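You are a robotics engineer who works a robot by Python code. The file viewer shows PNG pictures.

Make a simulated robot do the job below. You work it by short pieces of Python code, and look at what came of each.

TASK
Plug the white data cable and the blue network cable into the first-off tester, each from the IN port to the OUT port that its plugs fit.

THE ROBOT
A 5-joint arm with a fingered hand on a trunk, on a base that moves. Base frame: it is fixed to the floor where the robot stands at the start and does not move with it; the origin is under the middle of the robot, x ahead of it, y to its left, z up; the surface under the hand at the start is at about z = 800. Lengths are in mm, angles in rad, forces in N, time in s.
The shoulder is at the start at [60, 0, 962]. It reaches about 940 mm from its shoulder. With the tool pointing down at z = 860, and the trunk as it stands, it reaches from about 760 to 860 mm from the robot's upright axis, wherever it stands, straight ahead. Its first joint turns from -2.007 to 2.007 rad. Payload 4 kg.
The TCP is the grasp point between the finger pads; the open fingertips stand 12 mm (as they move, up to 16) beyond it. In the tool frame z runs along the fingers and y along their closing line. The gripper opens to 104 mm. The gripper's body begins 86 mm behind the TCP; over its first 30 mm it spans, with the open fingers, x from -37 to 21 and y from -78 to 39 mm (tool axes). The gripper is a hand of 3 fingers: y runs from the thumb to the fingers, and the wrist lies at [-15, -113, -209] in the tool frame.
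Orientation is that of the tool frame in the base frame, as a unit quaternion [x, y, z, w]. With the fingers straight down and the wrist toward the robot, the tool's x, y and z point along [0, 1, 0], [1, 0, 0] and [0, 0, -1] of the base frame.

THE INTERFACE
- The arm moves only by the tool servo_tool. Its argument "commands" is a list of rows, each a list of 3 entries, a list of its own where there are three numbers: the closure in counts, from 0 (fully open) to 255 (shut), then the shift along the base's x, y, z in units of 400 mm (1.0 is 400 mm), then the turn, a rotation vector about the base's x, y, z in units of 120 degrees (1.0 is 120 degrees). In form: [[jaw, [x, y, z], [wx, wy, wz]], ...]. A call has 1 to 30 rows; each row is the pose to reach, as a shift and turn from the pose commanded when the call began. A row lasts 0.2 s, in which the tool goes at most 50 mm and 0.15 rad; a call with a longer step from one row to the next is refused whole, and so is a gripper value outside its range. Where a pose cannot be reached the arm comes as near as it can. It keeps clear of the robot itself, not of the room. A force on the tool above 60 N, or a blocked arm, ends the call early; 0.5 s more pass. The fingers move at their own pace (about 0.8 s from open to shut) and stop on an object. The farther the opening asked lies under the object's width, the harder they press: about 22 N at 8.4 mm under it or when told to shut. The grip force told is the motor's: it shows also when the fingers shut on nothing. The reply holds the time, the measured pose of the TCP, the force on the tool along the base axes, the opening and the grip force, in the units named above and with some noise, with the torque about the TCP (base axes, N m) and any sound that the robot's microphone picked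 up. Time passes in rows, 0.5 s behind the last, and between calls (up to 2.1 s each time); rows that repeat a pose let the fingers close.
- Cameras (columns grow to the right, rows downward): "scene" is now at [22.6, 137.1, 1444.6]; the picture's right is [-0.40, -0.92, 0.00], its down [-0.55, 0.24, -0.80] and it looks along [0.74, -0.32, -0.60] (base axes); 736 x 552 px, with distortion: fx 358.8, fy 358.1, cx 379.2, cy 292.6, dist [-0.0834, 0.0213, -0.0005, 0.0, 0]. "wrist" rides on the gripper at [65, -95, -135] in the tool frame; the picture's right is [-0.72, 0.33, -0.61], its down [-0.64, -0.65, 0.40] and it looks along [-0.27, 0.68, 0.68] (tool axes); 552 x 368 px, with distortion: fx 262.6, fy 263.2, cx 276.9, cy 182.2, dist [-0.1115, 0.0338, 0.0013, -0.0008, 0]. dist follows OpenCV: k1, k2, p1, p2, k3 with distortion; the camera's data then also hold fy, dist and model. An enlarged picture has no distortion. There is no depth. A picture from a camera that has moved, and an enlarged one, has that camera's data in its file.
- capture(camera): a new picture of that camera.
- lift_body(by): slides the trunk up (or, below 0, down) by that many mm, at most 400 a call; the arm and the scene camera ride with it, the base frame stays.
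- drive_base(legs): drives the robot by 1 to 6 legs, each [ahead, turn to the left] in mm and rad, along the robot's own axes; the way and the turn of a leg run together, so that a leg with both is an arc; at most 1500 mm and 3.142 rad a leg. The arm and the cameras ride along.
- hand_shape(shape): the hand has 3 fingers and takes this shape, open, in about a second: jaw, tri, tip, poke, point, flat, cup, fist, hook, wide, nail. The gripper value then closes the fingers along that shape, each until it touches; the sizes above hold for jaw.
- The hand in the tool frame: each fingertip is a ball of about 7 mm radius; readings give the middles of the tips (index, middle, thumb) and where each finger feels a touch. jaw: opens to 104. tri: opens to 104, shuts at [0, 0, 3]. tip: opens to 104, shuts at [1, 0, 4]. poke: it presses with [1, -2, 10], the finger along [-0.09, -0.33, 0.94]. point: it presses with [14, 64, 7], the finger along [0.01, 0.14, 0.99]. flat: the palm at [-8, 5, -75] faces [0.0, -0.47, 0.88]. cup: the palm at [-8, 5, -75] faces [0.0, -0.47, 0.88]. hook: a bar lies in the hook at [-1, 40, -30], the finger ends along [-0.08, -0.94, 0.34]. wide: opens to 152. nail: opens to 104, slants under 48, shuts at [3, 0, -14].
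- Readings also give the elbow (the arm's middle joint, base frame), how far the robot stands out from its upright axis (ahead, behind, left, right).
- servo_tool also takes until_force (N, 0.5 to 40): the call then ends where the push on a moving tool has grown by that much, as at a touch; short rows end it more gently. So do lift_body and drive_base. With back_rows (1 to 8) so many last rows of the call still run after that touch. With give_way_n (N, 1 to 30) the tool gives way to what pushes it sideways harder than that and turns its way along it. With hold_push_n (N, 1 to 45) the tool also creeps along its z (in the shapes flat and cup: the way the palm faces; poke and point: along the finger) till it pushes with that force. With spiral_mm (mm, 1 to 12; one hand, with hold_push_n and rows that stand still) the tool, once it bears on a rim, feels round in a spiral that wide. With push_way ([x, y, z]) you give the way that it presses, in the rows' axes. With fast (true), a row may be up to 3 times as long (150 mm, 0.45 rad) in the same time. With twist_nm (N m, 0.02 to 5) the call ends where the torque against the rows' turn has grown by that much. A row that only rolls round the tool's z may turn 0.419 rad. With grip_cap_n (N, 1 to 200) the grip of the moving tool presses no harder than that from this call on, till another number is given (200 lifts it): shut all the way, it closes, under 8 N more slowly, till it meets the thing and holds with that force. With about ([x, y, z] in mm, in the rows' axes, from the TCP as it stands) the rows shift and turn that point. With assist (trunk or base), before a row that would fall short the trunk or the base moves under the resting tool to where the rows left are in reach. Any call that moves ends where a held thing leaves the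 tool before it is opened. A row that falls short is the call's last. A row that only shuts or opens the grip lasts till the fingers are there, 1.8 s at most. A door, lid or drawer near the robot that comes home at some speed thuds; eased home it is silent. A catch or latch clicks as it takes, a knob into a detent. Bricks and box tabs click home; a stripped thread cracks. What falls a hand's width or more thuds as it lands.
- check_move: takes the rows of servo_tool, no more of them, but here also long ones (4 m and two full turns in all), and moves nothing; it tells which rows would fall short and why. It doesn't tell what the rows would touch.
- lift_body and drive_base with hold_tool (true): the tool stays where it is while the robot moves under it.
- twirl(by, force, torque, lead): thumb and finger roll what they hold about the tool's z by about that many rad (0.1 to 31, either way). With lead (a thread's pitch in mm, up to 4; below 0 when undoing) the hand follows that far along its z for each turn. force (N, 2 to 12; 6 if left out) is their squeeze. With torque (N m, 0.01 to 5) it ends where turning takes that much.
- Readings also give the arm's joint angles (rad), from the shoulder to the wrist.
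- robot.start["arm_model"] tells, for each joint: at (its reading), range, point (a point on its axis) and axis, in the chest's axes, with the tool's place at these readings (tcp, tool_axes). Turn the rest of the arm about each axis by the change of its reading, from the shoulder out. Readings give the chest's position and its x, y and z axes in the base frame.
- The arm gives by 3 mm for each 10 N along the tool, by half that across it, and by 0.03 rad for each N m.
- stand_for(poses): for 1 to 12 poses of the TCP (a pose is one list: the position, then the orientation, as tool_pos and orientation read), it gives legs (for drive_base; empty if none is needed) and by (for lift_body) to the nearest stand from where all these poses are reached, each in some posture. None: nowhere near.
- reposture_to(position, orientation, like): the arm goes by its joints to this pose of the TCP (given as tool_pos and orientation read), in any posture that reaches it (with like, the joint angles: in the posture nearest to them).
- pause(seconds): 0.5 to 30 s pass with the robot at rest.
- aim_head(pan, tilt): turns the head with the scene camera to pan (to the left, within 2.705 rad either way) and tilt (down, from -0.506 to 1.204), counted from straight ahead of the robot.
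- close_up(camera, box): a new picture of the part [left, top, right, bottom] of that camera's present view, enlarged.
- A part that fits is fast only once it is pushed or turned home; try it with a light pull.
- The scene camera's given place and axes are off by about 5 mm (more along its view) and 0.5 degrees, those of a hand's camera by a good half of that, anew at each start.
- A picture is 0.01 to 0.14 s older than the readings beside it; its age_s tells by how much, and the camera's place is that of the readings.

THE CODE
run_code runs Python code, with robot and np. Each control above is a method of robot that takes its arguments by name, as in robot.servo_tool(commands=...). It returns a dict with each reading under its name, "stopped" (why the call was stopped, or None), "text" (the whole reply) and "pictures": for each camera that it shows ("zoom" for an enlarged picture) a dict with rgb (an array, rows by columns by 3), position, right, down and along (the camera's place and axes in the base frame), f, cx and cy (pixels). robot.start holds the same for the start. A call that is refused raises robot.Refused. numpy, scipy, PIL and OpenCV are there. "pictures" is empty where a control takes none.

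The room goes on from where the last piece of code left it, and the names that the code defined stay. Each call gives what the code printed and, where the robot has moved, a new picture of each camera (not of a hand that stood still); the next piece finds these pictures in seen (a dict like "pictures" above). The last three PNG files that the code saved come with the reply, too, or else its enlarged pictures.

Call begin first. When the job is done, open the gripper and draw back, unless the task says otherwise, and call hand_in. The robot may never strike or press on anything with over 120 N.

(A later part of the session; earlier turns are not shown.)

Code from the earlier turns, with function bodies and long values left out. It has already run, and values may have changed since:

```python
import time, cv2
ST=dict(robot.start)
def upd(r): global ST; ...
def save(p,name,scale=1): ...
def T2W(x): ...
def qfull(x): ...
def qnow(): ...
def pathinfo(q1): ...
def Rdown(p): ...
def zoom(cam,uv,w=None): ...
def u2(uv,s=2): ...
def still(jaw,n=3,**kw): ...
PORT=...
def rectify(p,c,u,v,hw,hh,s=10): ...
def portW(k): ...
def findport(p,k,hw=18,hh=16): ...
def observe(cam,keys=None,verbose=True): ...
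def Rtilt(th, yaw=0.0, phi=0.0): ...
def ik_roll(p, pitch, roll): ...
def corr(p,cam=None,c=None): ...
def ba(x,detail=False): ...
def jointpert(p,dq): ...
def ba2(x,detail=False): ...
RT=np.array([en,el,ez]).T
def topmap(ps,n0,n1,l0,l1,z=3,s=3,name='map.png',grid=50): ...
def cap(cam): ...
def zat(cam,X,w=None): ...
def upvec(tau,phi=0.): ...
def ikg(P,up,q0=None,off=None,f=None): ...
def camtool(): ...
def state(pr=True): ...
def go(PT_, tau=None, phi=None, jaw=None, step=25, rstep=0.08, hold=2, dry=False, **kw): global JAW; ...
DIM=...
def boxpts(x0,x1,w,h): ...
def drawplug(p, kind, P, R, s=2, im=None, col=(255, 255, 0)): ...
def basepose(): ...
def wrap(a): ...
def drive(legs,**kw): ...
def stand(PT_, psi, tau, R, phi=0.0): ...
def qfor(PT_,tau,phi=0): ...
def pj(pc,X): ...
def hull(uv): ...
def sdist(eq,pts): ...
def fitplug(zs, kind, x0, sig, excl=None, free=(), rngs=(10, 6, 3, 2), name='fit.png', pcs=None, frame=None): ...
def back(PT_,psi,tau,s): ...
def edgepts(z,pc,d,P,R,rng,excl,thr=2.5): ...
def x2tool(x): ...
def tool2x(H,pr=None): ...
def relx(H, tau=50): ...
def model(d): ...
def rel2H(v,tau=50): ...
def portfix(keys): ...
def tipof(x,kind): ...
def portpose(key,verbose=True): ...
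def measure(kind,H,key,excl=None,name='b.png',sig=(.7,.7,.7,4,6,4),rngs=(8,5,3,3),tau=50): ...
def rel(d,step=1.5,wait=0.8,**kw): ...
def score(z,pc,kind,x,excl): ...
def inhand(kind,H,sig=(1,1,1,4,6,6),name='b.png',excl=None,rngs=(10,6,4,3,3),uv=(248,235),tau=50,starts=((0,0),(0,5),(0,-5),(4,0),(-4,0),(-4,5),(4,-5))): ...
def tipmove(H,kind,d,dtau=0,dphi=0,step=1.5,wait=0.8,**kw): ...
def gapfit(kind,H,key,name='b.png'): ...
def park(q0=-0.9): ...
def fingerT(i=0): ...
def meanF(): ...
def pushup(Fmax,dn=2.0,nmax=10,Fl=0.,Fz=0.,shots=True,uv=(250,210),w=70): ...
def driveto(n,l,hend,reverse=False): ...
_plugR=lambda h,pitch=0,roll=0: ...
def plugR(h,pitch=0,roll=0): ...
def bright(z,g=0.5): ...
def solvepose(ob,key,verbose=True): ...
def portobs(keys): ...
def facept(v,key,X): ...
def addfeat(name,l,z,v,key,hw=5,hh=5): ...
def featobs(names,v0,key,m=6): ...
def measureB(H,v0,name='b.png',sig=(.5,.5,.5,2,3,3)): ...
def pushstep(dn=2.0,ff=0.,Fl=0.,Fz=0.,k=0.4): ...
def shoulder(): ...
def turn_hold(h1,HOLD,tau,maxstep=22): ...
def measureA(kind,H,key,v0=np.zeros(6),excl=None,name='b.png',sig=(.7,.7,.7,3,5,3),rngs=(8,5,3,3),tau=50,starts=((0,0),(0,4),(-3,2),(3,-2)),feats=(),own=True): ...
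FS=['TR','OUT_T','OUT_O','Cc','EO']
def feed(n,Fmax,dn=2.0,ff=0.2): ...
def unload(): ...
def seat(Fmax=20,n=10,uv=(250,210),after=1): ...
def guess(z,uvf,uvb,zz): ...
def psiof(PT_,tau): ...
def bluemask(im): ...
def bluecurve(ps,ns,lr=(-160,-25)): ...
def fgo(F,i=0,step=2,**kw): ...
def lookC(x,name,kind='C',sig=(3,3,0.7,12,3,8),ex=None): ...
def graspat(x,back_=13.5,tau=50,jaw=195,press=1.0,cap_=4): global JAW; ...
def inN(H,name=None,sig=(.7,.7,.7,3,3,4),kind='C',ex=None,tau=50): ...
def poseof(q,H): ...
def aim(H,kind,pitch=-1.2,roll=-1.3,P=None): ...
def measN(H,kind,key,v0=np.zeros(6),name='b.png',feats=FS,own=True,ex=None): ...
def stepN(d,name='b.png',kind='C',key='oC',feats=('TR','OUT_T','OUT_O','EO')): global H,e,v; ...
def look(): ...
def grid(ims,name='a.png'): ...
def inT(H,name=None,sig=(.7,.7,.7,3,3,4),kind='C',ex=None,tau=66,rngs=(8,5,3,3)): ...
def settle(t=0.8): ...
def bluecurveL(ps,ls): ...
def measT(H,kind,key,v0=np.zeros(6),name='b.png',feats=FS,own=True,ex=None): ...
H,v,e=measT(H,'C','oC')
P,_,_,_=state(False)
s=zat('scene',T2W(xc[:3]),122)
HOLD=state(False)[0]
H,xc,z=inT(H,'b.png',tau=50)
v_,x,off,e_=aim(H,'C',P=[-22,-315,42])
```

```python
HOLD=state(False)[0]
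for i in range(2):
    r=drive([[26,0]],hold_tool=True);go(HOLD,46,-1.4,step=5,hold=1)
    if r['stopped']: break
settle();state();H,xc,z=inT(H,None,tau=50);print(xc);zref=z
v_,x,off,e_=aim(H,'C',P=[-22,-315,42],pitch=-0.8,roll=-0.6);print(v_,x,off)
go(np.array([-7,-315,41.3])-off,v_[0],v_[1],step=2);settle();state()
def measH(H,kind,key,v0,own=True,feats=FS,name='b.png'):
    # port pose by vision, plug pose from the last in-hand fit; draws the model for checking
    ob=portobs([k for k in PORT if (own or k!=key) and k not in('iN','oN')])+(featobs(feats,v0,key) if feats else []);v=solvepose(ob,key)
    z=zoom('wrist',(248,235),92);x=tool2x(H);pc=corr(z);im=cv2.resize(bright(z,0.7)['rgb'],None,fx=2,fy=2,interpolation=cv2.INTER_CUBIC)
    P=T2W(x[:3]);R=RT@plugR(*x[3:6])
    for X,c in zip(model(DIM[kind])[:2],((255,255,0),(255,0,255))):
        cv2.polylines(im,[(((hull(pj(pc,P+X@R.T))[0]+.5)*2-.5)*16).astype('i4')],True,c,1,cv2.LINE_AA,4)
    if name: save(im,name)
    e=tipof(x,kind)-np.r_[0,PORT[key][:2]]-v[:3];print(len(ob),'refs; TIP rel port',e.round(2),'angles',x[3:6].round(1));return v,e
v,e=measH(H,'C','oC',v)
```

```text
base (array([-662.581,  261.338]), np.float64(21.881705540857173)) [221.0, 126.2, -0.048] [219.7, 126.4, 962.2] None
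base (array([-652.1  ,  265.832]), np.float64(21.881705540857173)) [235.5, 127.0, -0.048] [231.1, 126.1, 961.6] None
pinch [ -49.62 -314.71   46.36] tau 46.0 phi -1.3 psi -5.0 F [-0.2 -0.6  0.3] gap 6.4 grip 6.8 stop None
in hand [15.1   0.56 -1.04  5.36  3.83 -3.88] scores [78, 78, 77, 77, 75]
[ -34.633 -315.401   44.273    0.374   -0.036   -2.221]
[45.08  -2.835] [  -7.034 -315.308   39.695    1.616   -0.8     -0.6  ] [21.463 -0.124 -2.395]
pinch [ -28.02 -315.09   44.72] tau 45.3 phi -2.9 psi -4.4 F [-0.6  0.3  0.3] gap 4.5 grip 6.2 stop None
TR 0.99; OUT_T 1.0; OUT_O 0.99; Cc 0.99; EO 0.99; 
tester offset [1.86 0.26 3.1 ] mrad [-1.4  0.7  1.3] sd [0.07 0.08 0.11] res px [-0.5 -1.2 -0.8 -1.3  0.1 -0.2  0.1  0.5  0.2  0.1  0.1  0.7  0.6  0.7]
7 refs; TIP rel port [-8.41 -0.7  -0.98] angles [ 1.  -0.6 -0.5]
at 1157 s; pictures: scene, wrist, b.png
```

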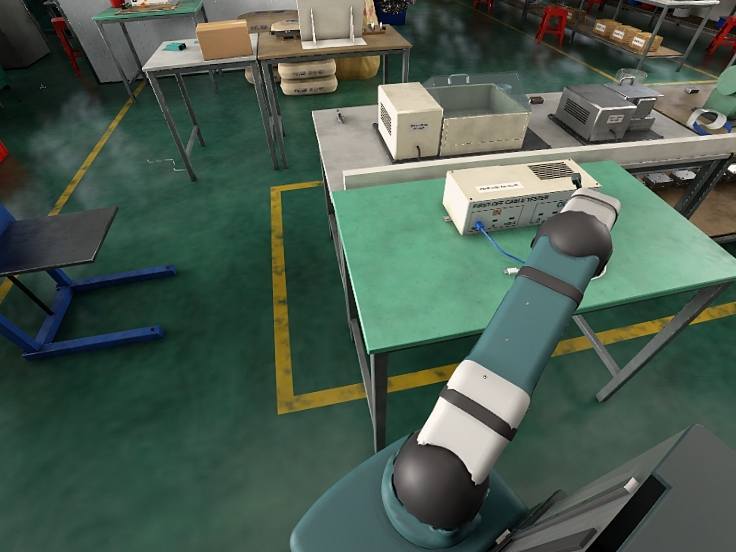

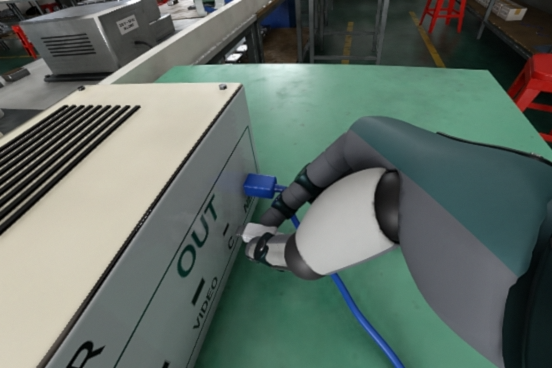

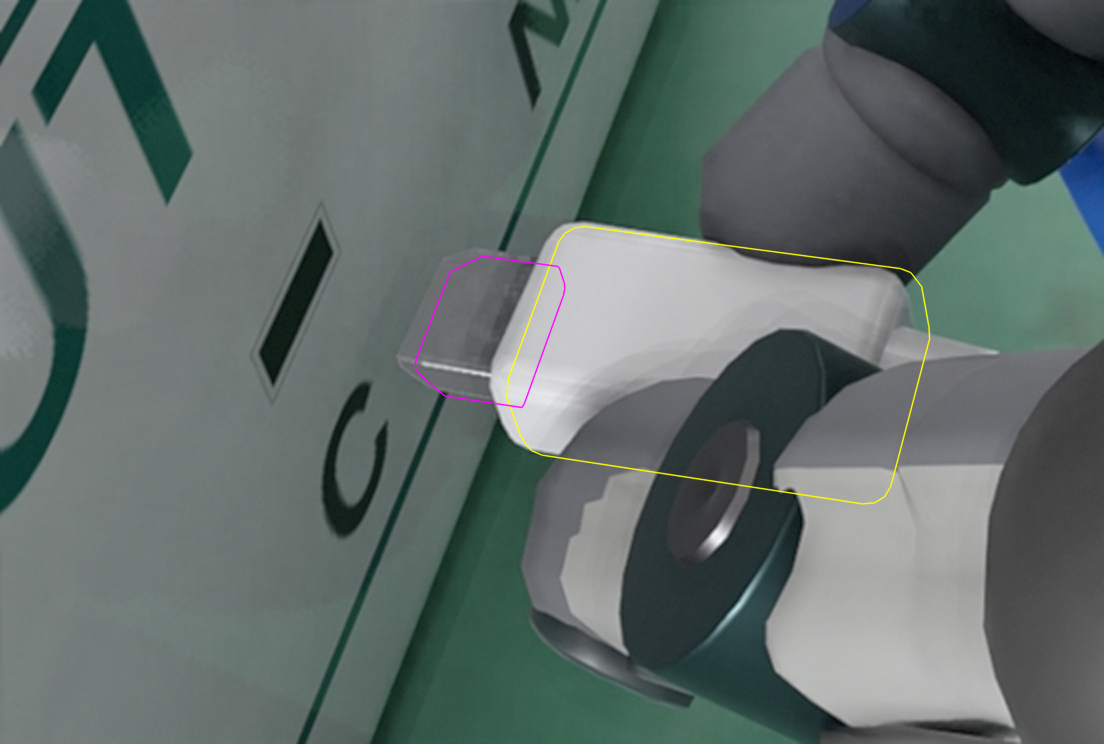

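```python
def measT(H,kind,key,v0,name='b.png',feats=FS,own=True,ex=None,sig=(1,1,.5,1.5,1.5,2)):
    ob=portobs([k for k in PORT if (own or k!=key) and k not in('iN','oN')])+(featobs(feats,v0,key) if feats else []);v=solvepose(ob,key)
    H,x,z=inT(H,name,kind=kind,ex=ex,tau=50,sig=sig,rngs=(12,8,5,3,3))
    e=tipof(x,kind)-np.r_[0,PORT[key][:2]]-v[:3];print(len(ob),'refs; TIP rel port',e.round(2),'angles',x[3:6].round(1),ST['fingertips']);return H,v,e
H,v,e=measT(H,'C','oC',v,name='a.png')
rel(np.array([-2.5,-0.3,0.1])-e,step=1.0)
H,v,e=measT(H,'C','oC',v,name='b.png')
```

```text
TR 1.0; OUT_T 1.0; OUT_O 1.0; Cc 1.0; EO 0.99; 
tester offset [1.81 0.34 3.18] mrad [-1.   0.1  1.7] sd [0.05 0.06 0.09] res px [-0.5 -0.7 -0.8 -1.1  0.1 -0.   0.1  0.1  0.1  0.3  0.1  0.7  0.8  0.4]
fit [ -12.14 -315.77   42.73   -0.93   -0.82    0.72] sd [0.06 0.09 0.13 0.26 0.3  0.53] med res 0.47 114
in hand [16.    0.41 -0.73  3.37  3.66 -2.54] scores [84, 80, 80, 78, 76]
7 refs; TIP rel port [-7.45 -1.24 -0.87] angles [-1.  -0.8  0.7] [[1.4, 10.8, 4.0], [-9.0, -1.9, -58.3], [1.1, -11.4, 4.2]]
pinch [ -25.29 -313.02   44.8 ] tau 45.2 phi -3.1 psi -4.1 F [ 1.3 -0.  -0.5] gap 4.5 grip 6.2 stop None
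   mean F [-0.01  0.12 -0.16] torque [0.0, 0.03, 0.01] touch [[0.5, 5.3, 4.3], None, [1.4, -6.2, 4.0]]
TR 0.99; OUT_T 0.99; OUT_O 0.97; Cc 0.93; EO 0.97; 
tester offset [-0.14  0.86  1.99] mrad [1.9 0.9 3.3] sd [0.07 0.08 0.12] res px [-0.6 -1.2 -1.2 -1.3 -0.1 -0.1  0.5  0.4  0.1  0.1  0.4  0.2  0.4  1.4]
fit [  -9.58 -313.38   43.13   -0.62   -1.3     1.53] sd [0.06 0.09 0.13 0.29 0.31 0.53] med res 0.46 107
in hand [15.81  0.63 -0.41  3.23  3.36 -1.95] scores [78, 74, 74, 73, 69]
7 refs; TIP rel port [-2.93  0.64  0.66] angles [-0.8 -1.3  1.4] [[1.4, 10.8, 4.0], [-9.0, -1.9, -58.3], [1.1, -11.4, 4.2]]
at 1160 s; pictures: scene, wrist, a0.png, b0.png
```

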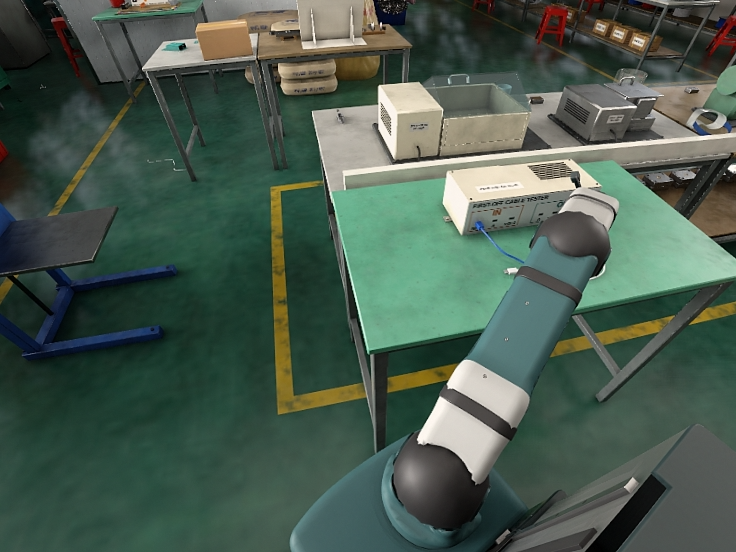

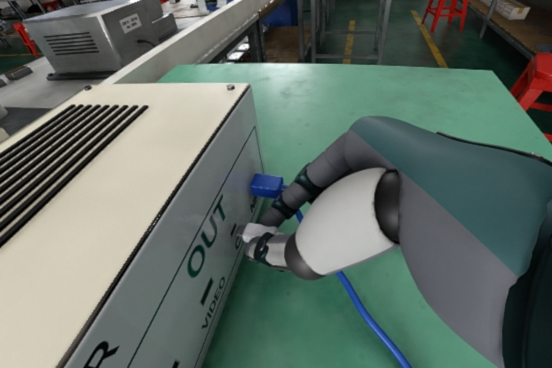

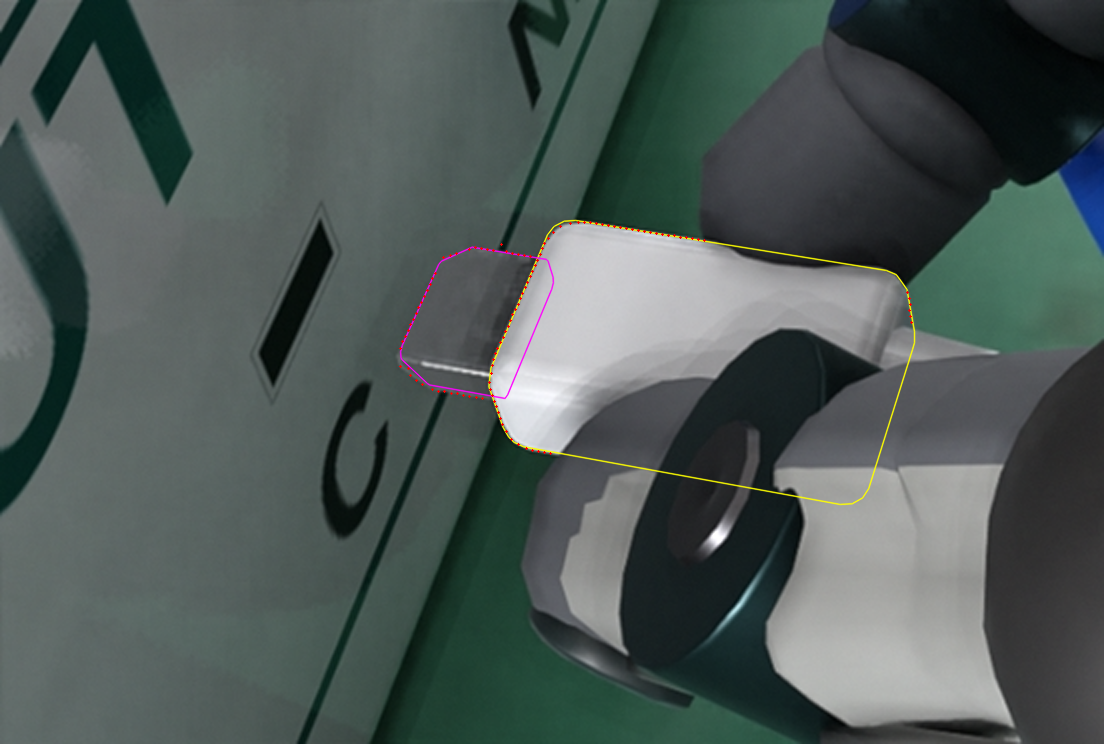

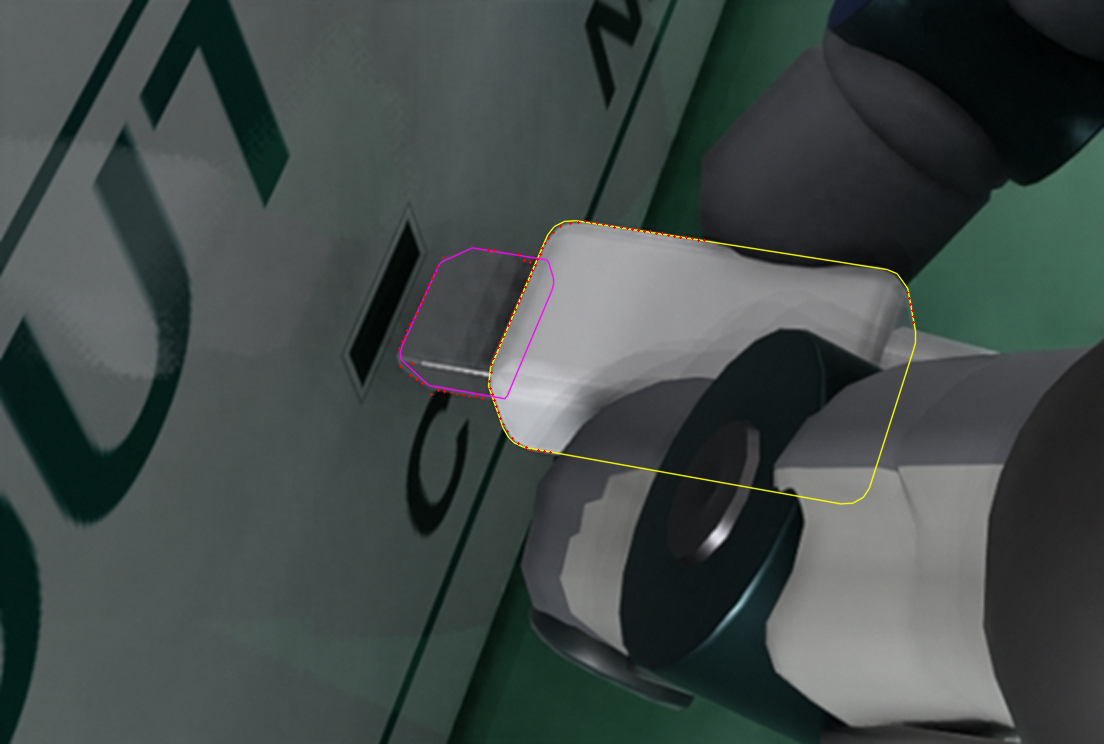

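```python
def look(): return bright(zoom('wrist',(246,230),56),0.6)['rgb']
tipmove(H,'C',np.array([1.5,-0.5,-0.3]),dphi=1.5,step=0.5,wait=0.6)
H,v,e=measT(H,'C','oC',v,name=None,feats=['TR','OUT_T','OUT_O','EO'],own=False);ims=[look()]
rel([2.5,np.clip(-e[1],-.5,.5)*0.7,np.clip(-e[2],-.5,.5)*0.5],step=0.5,wait=0.6,until_force=3);ims.append(look())
if meanF()[0]>-2: rel([2,0,0],step=0.5,wait=0.6,until_force=3);ims.append(look())
grid(ims)
```

```text
pinch [ -21.73 -313.76   43.72] tau 45.0 phi -1.7 psi -3.2 F [0.5 0.3 0. ] gap 4.5 grip 6.5 stop None
TR 1.0; OUT_T 0.99; OUT_O 0.96; EO 0.97; 
tester offset [1.78 1.27 1.05] mrad [-0.9  0.1  1. ] sd [0.06 0.06 0.1 ] res px [-1.  -0.1  0.1 -0.3 -0.6  0.6  0.9 -0.4  0.5  0.2]
in hand [15.59  0.88  0.    3.2   3.82 -1.83] scores [82, 82, 82, 81, 81]
5 refs; TIP rel port [-1.45  0.01  0.9 ] angles [-0.  -1.1  0.1] [[1.4, 10.8, 4.0], [-9.0, -1.9, -58.3], [1.1, -11.4, 4.2]]
pinch [ -20.31 -315.09   43.03] tau 45.0 phi -1.7 psi -3.1 F [-1.5 -0.4 -0.9] gap 4.5 grip 6.4 stop None
   mean F [-1.43 -0.24 -0.31] torque [-0.03, -0.03, 0.01] touch [[1.2, 6.2, 4.5], None, [1.1, -6.2, 3.5]]
pinch [ -18.37 -313.6    44.07] tau 45.0 phi -1.7 psi -3.1 F [-1.6  0.1  0.7] gap 6.8 grip 7.8 stop None
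   mean F [-2.56  0.2   0.11] torque [0.01, 0.03, -0.01] touch [[0.3, 6.2, 4.6], None, [0.4, -6.6, 3.4]]
at 1166 s; pictures: scene, wrist, a.png
```

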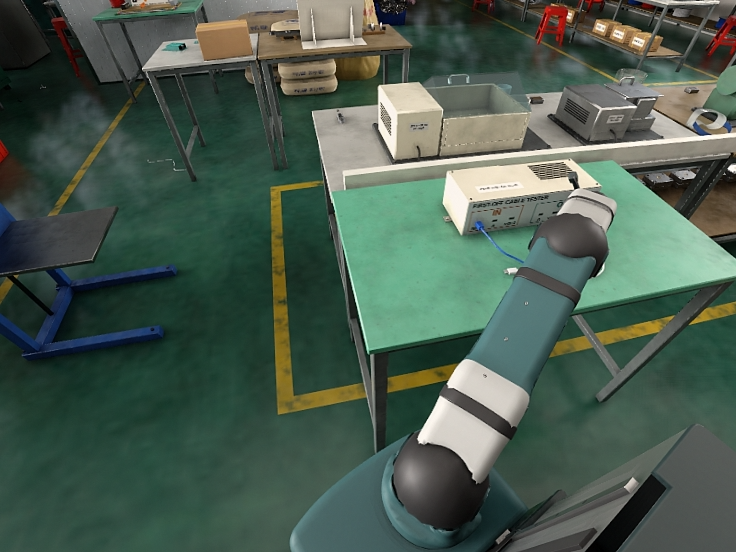

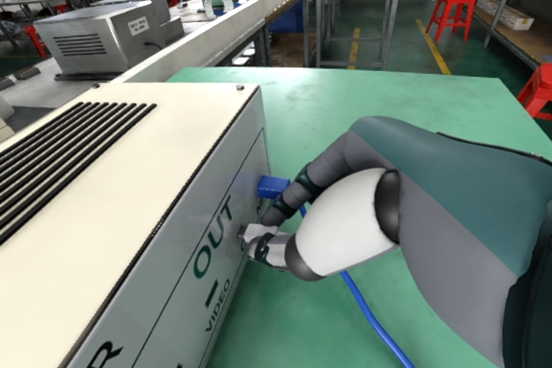

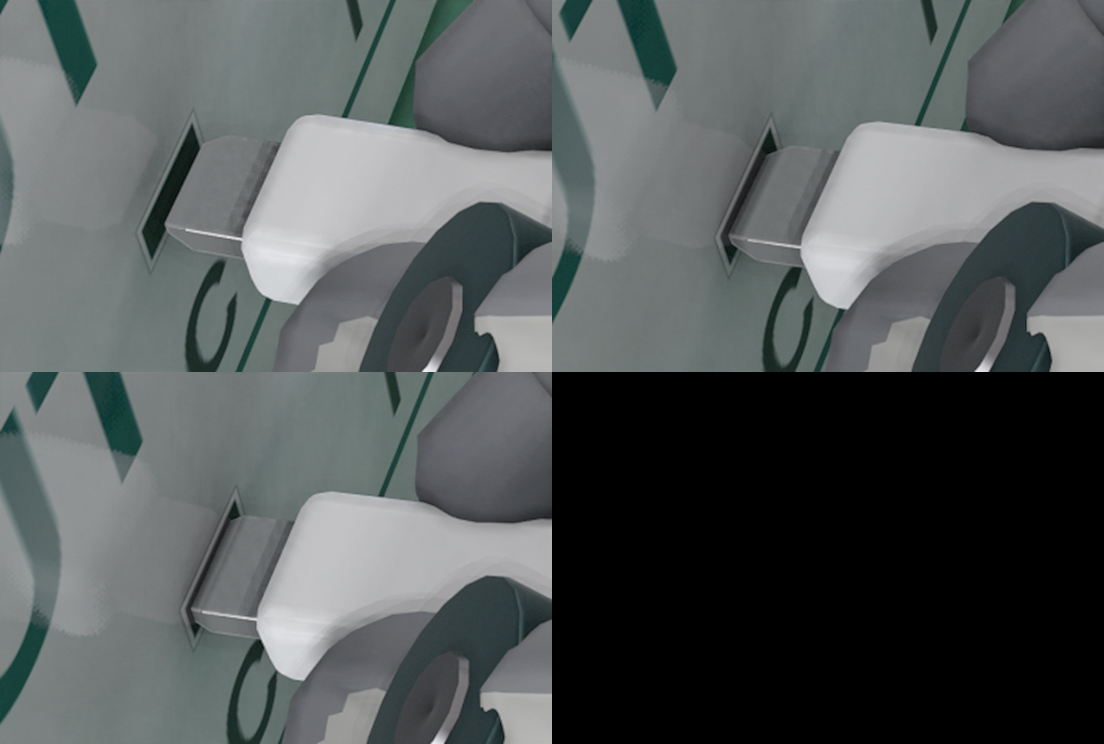

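```python
ims=[]
for i in range(4):
    r=pushstep(1.3,ff=0.0);ims.append(look())
    if 'heard' in r or meanF()[0]<-7: break
grid(ims);print(ST['fingertips'])
```

```text
pinch [ -16.69 -314.61   43.67] tau 45.1 phi -1.5 psi -3.0 F [-3.1  0.7  0.4] gap 6.2 grip 14.1 stop None
   mean F [-3.07 -0.16  0.3 ] torque [-0.01, 0.0, 0.02] touch [[0.0, 6.9, 4.0], None, [0.0, -5.6, 3.1]]
pinch [ -16.32 -314.45   44.01] tau 45.1 phi -1.6 psi -2.9 F [-5.  -0.4 -0.2] gap 6.2 grip 14.0 stop None
   mean F [-4.79 -0.11  0.01] torque [0.01, 0.01, -0.04] touch [[0.0, 6.6, 3.9], None, [-0.5, -6.6, 3.5]]
pinch [ -16.44 -314.46   44.33] tau 45.1 phi -1.5 psi -2.8 F [-6.5 -0.   1.5] gap 6.8 grip 13.7 stop None
   mean F [-6.75  0.06  0.97] torque [0.0, 0.02, -0.02] touch [[-0.1, 6.3, 4.7], None, [-0.4, -6.4, 2.8]]
pinch [ -15.94 -314.39   44.76] tau 45.1 phi -1.5 psi -2.8 F [-8.  -0.1  1.5] gap 6.8 grip 13.9 stop None
   mean F [-7.5   0.29  0.92] torque [0.01, 0.04, -0.03] touch [[0.9, 7.0, 4.2], None, [1.2, -6.2, 2.3]]
[[0.3, 10.7, 3.8], [-9.0, -1.9, -58.3], [0.2, -11.1, 2.9]]
at 1174 s; pictures: scene, wrist, a.png
```

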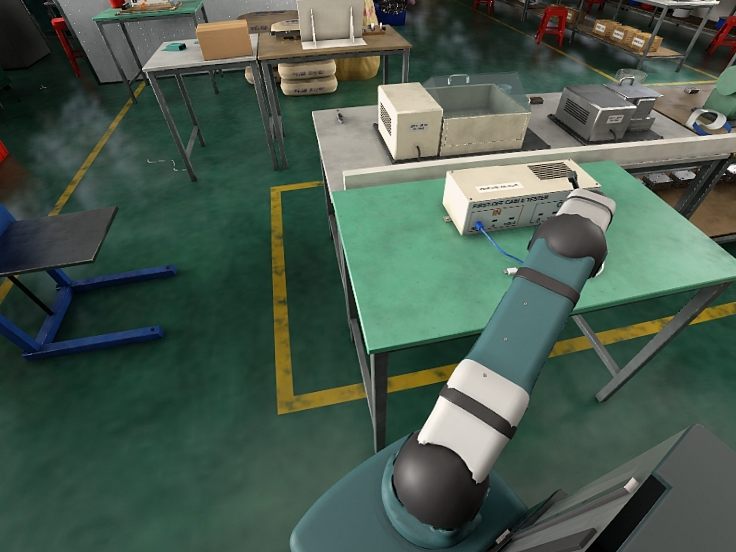

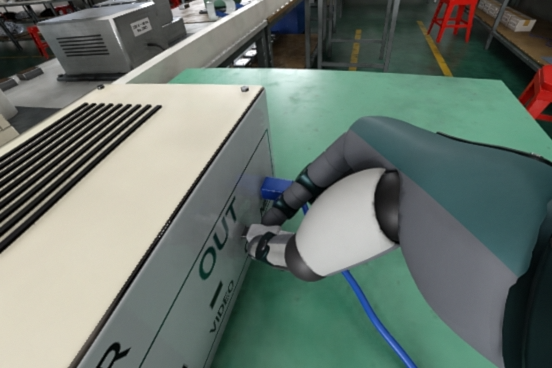

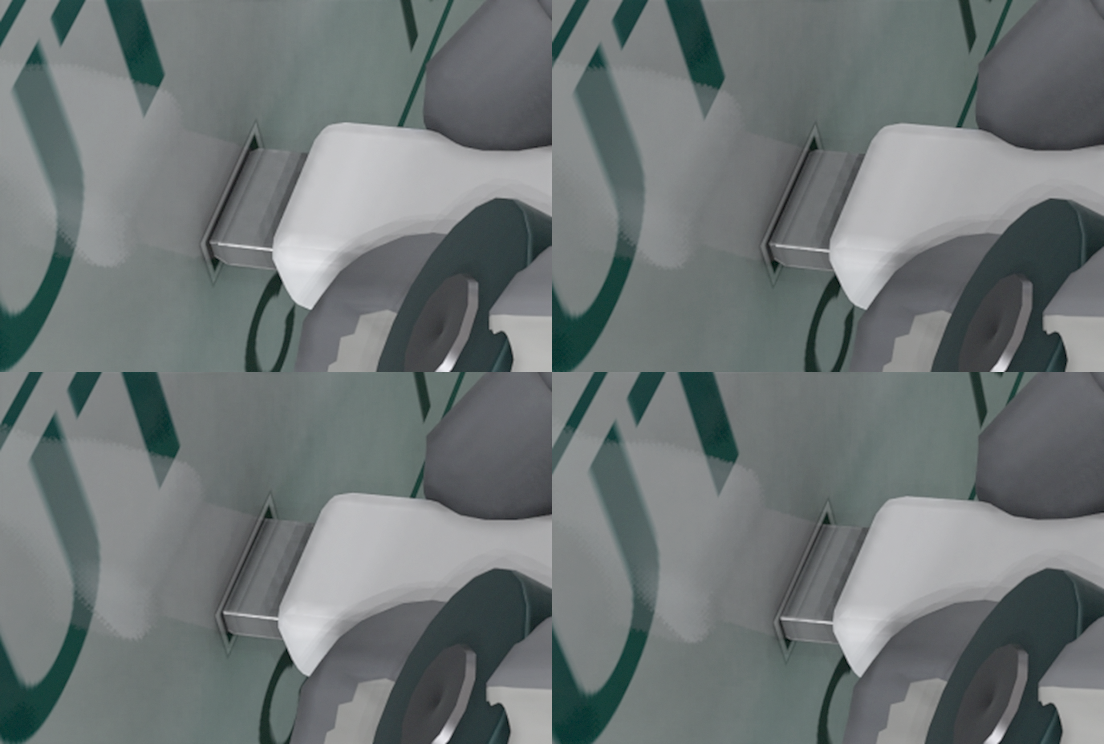

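```python
ims=[]
for i in range(6):
    r=pushstep(1.3,ff=0.0);ims.append(look())
    if 'heard' in r or meanF()[0]<-13: break
grid(ims);print(ST['fingertips'],r.get('heard'))
```

```text
pinch [ -14.08 -313.46   45.25] tau 45.1 phi -1.6 psi -2.8 F [-8.7  1.2  1.4] gap 6.8 grip 13.9 stop None
   mean F [-8.2   0.53  0.73] torque [0.0, 0.02, 0.04] touch [[0.1, 6.8, 3.3], None, [0.4, -5.5, 3.6]]
pinch [ -14.86 -314.75   46.13] tau 45.2 phi -1.6 psi -2.7 F [-8.9 -0.3  0.7] gap 6.9 grip 13.7 stop None
   mean F [-8.81 -0.41  0.85] torque [0.03, 0.04, -0.04] touch [[-0.3, 6.7, 3.8], None, [-0.2, -5.7, 2.6]]
pinch [ -13.35 -315.19   45.06] tau 45.0 phi -1.5 psi -2.6 F [-10.    0.5   0.7] gap 6.5 grip 13.9 stop None
   mean F [-9.97  0.32  1.39] torque [0.0, 0.05, -0.01] touch [[-0.1, 7.2, 3.6], None, [-0.4, -5.6, 2.9]]
pinch [ -10.52 -313.86   46.78] tau 45.0 phi -1.6 psi -2.6 F [-7.5 -0.6  0.1] gap 6.4 grip 14.1 stop None
   mean F [-9.24 -0.96  0.11] torque [0.01, 0.05, -0.01] touch [[0.1, 6.7, 3.7], None, [0.0, -5.6, 3.4]]
pinch [  -9.45 -314.39   45.12] tau 45.1 phi -1.5 psi -2.4 F [-10.3   1.3   1.6] gap 6.0 grip 14.0 stop None
   mean F [-10.01   1.16   0.74] torque [0.02, 0.02, 0.02] touch [[0.7, 7.1, 4.0], None, [1.1, -5.3, 2.7]]
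   >> heard: snap
[[0.3, 10.7, 3.8], [-9.0, -1.9, -58.3], [-0.1, -11.0, 3.7]] snap
at 1183 s; pictures: scene, wrist, a.png
```

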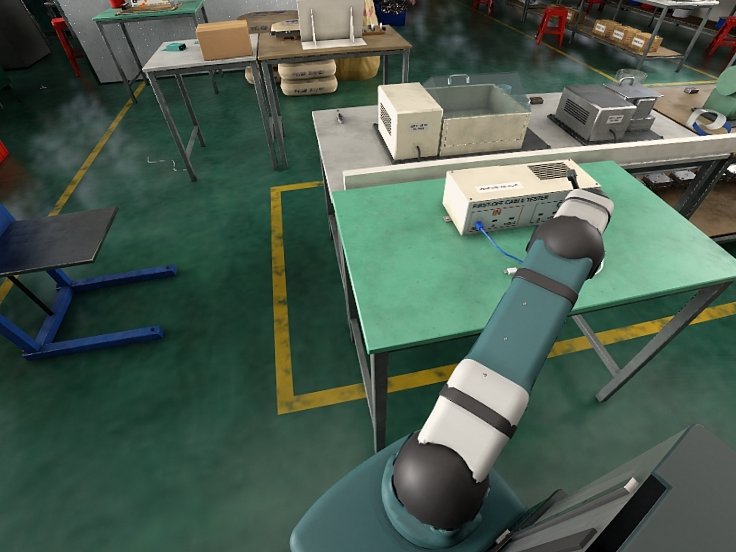

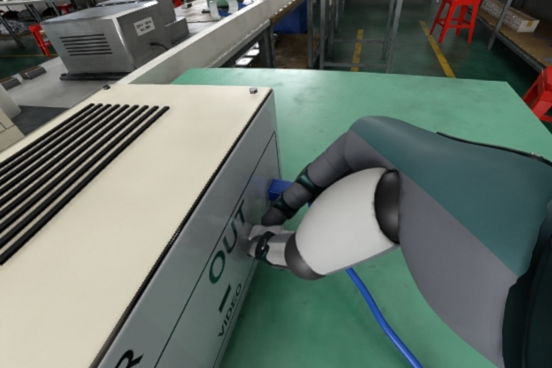

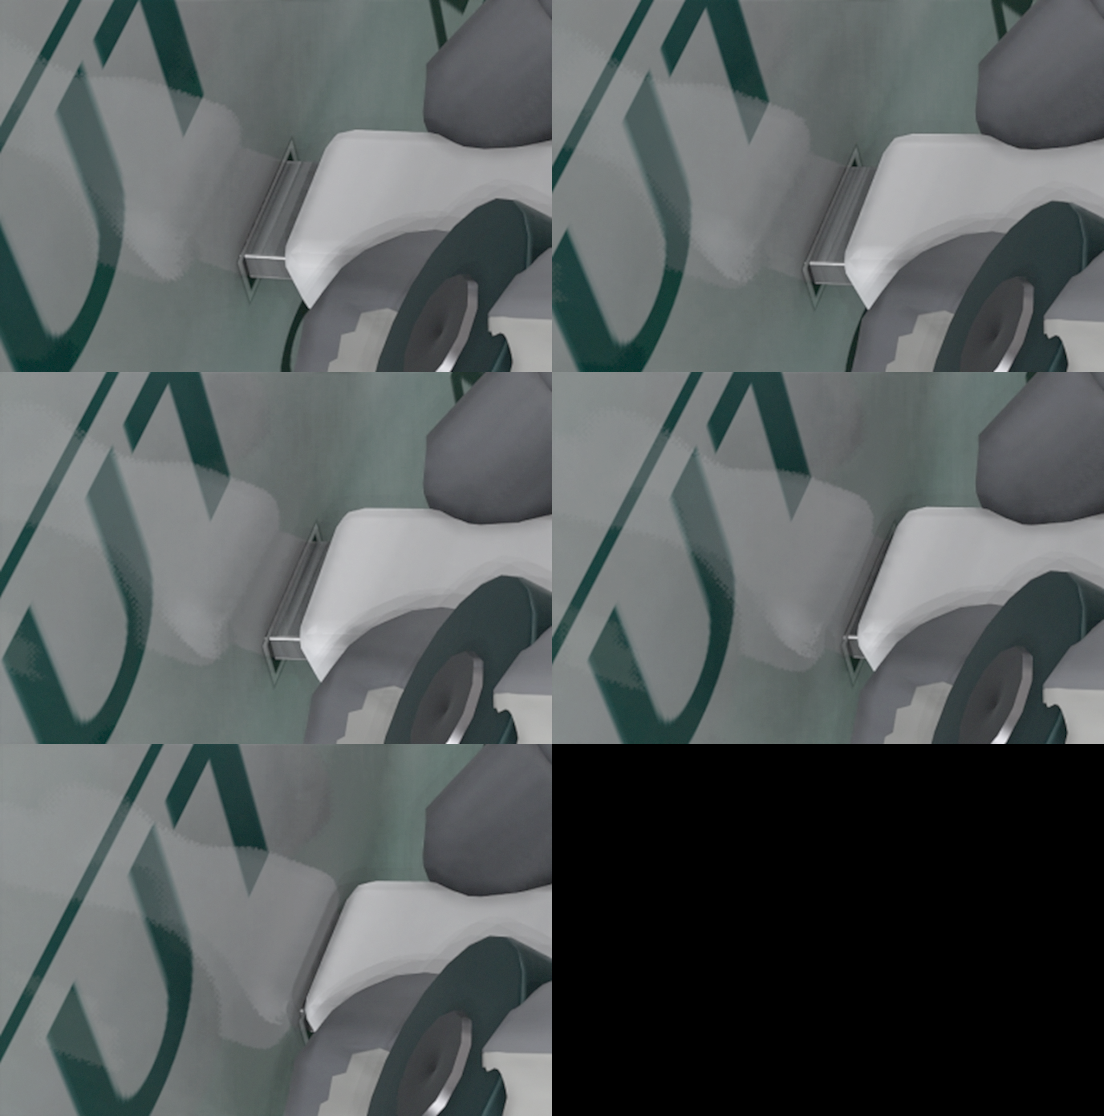

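```python
r=pushstep(1.3,ff=0.0);ims=[look()]
unload();ims.append(look())
rel([-1.3,0,0],step=0.5,wait=0.6);ims.append(look())
F=meanF();rel([0.4*F[0],0,0],step=0.5,wait=0.5)
JAW=205;still(JAW,4);rel([-10,0,10],step=2,wait=0.5);go([-60,-310,85],50,0,step=5);settle()
ims.append(bright(zat('wrist',T2W([-8,-315,40]),70),0.6)['rgb']);grid(ims)
```

```text
pinch [  -8.05 -313.56   45.41] tau 45.1 phi -1.6 psi -2.5 F [-12.   -0.5   1.2] gap 6.0 grip 14.3 stop None
   mean F [-10.93  -0.05   0.84] torque [0.0, 0.02, -0.02] touch [[1.4, 7.5, 3.6], None, [1.0, -6.0, 2.8]]
pinch [ -10.99 -314.94   44.22] tau 44.8 phi -1.5 psi -2.5 F [-1.2  0.1 -2.5] gap 6.7 grip 14.2 stop None
   mean F [-1.93  0.81 -2.34] torque [0.0, 0.04, 0.03] touch [[1.1, 6.5, 3.8], None, [0.0, -5.7, 2.8]]
pinch [ -11.62 -315.05   44.64] tau 44.9 phi -1.6 psi -2.6 F [-0.9  1.  -1.2] gap 6.5 grip 7.4 stop None
   mean F [-0.61  0.14 -0.49] torque [0.01, 0.03, 0.02] touch [[1.0, 6.3, 4.2], None, [1.3, -6.4, 4.4]]
pinch [ -12.04 -314.74   44.02] tau 45.0 phi -1.5 psi -2.6 F [ 2.6 -0.4 -2.6] gap 6.7 grip 14.0 stop None
   mean F [ 1.73 -0.47 -2.03] torque [0.03, 0.02, -0.03] touch [[2.0, 5.8, 4.2], None, [0.9, -6.6, 3.2]]
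pinch [ -11.52 -314.73   44.4 ] tau 45.0 phi -1.5 psi -2.5 F [ 1.3  0.1 -1.8] gap 7.6 grip 6.1 stop None
   mean F [ 0.98  0.08 -1.33] torque [0.01, 0.0, 0.01] touch [[0.8, 6.9, 5.0], None, [0.4, -6.3, 3.2]]
pinch [ -22.42 -314.42   54.58] tau 45.0 phi -1.4 psi -3.1 F [-0.6 -0.5 -0.2] gap 20.7 grip 0.1 stop None
   mean F [-0.36 -0.    0.45] torque [0.04, 0.02, -0.05] touch [[0.8, 6.9, 5.0], None, [0.4, -6.3, 3.2]]
at 1200 s; pictures: scene, wrist, a.png
```

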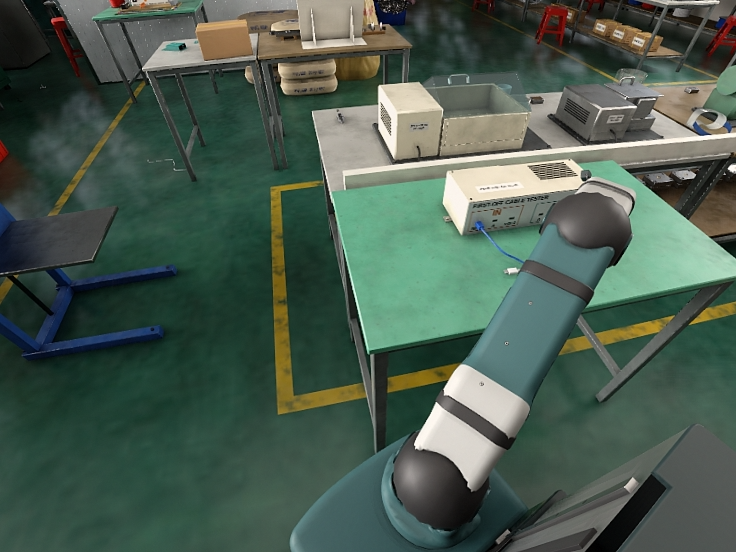

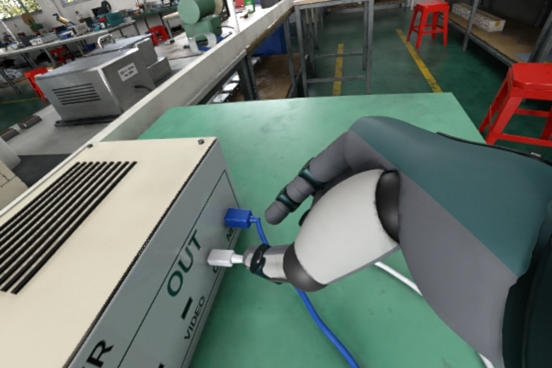

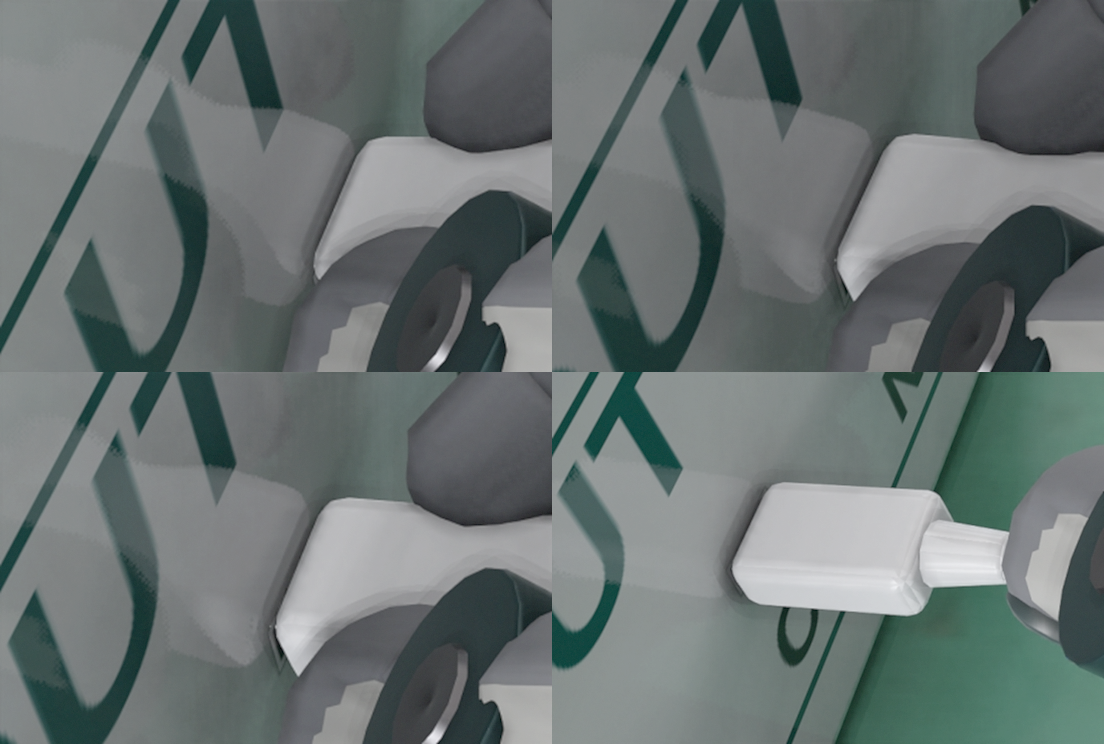

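```python
def gapof(kind,key,name='b.png',ex=None,feats=FS):
    ob=portobs([k for k in ('iV','oA','oV')])+featobs(feats,np.zeros(6),key);vv=solvepose(ob,key)
    X=np.r_[0,PORT[key][:2]]+vv[:3];z=zat('wrist',T2W(X-[12,0,0]))
    DIM['tmp']=dict(DIM[kind],l=0.02,c=0.01,t=0,ty=0,w=2,h=2)
    x=fitplug([z],'tmp',np.r_[X,0,0,0],np.array([2,0.3,0.3,2,2,2]),name=name,rngs=(12,8,5,3,2),excl=[ex]);print('body front rel port',(x[:3]-X).round(2),x[3:6].round(1));return x
go([-75,-345,80],45,0,step=5);settle()
gapof('C','oC',feats=['TR','OUT_T','OUT_O','EO'])
go([-170,-400,130],50,0,step=15);settle()
s=zat('scene',T2W([-150,-190,5]),200);topmap([s],-330,20,-480,70,z=3,s=2,name='a.png')
```

```text
TR 0.99; OUT_T 0.97; OUT_O 0.99; EO 0.99; 
tester offset [1.04 1.   1.86] mrad [ 2.2 -0.6  4.3] sd [0.12 0.07 0.15] res px [-0.  -1.1  0.1 -0.4 -0.4  0.7  0.3 -0.2 -0.   1.1]
fit [   0.6  -313.92   41.78   -0.37   -5.04   -0.11] sd [0.14 0.08 0.2  0.2  0.47 0.72] med res 0.12 138
body front rel port [-0.44  0.08 -0.38] [-0.4 -5.  -0.1]
at 1206 s; pictures: scene, wrist, b0.png, a.png
```

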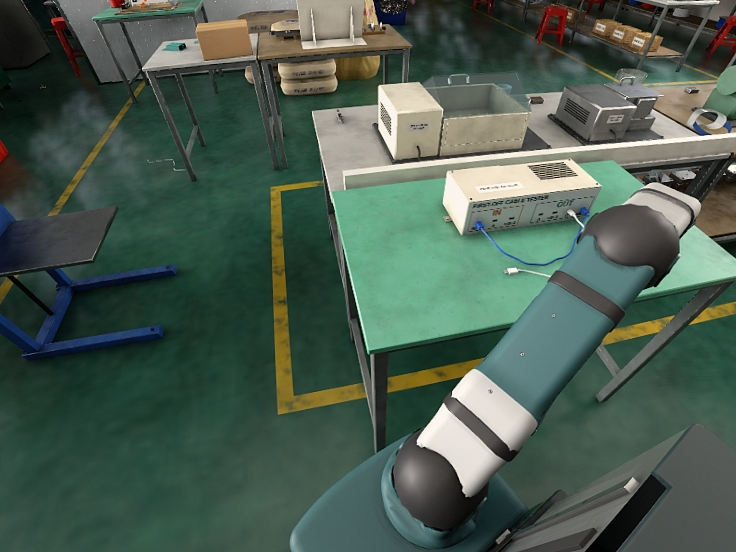

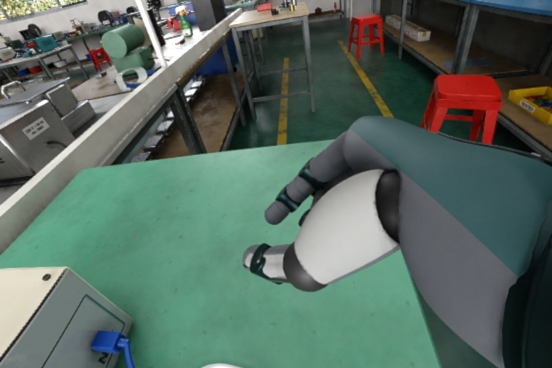

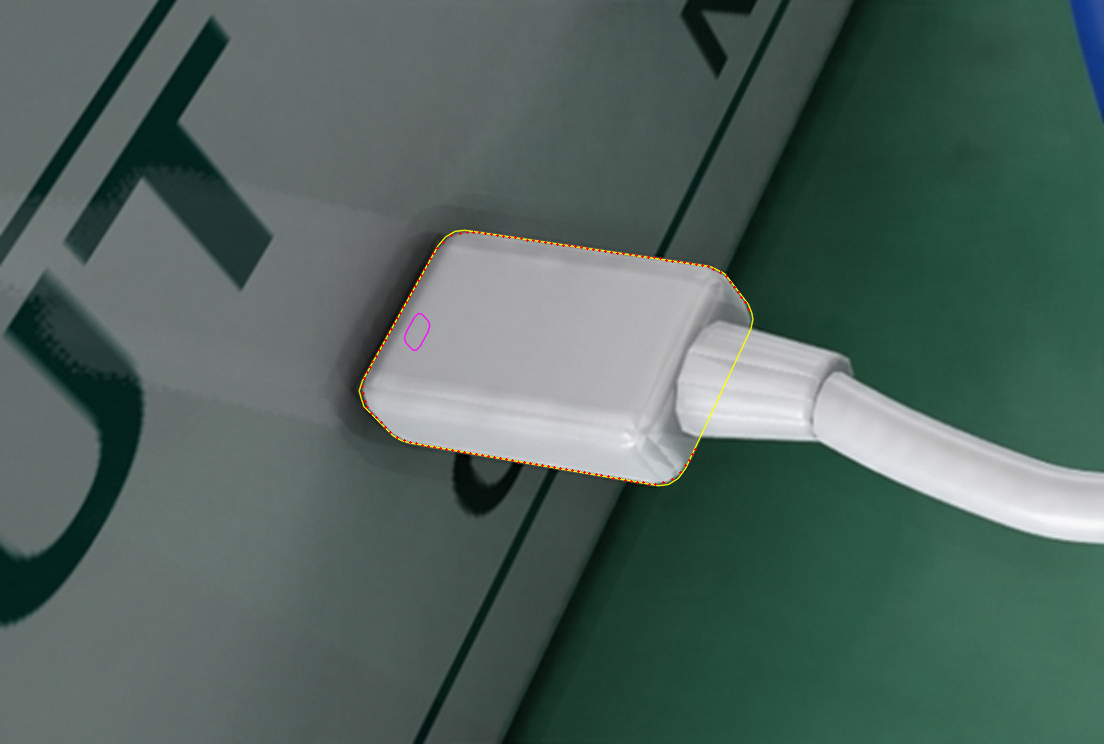

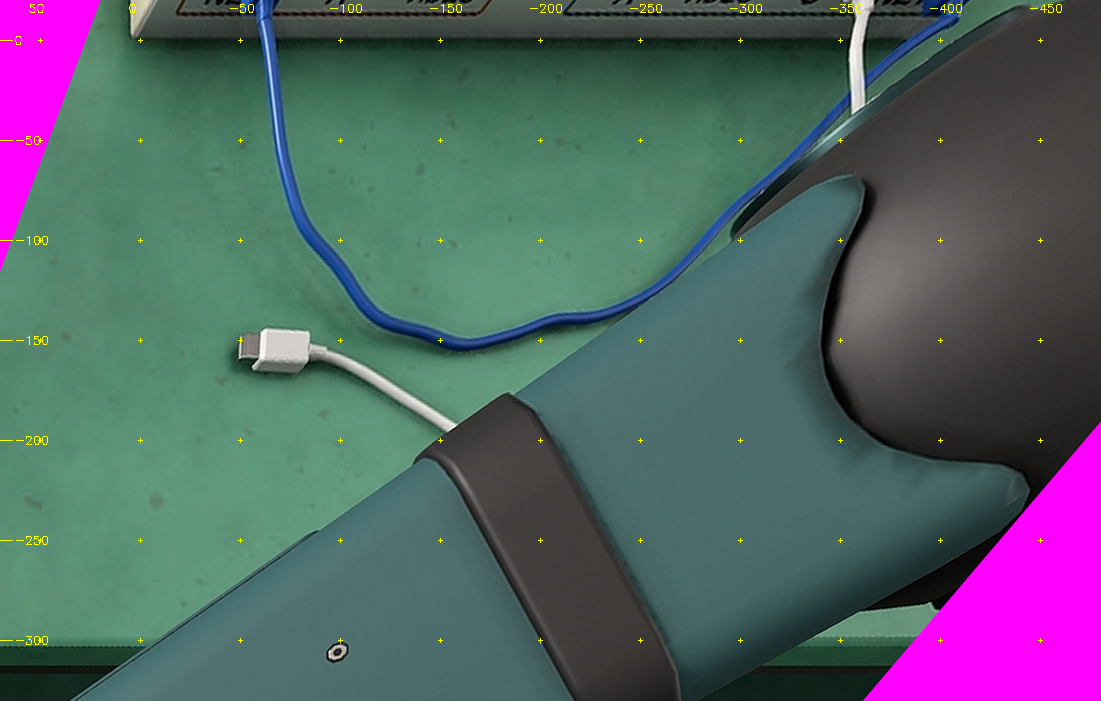

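```python
go([-170,-200,170],40,0,step=25);go([-120,150,170],20,0,step=25);settle();state()
s=zat('scene',T2W([-150,-190,5]),200);topmap([s],-330,20,-480,70,z=3,s=2,name='a.png');save(s,'b.png',1.5)
for t in (-40,-30,-20,-10,0,10): print(t,round(psiof([-154,-72,9],t),1))
```

```text
pinch [-121.36  151.13  170.67] tau 20.2 phi -0.2 psi 45.5 F [ 0.1  0.4 -0.3] gap 20.6 grip 0.0 stop None
-40 93.5
-30 85.9
-20 75.9
-10 63.4
0 49.3
10 35.3
at 1213 s; pictures: scene, wrist, a.png, b.png
```

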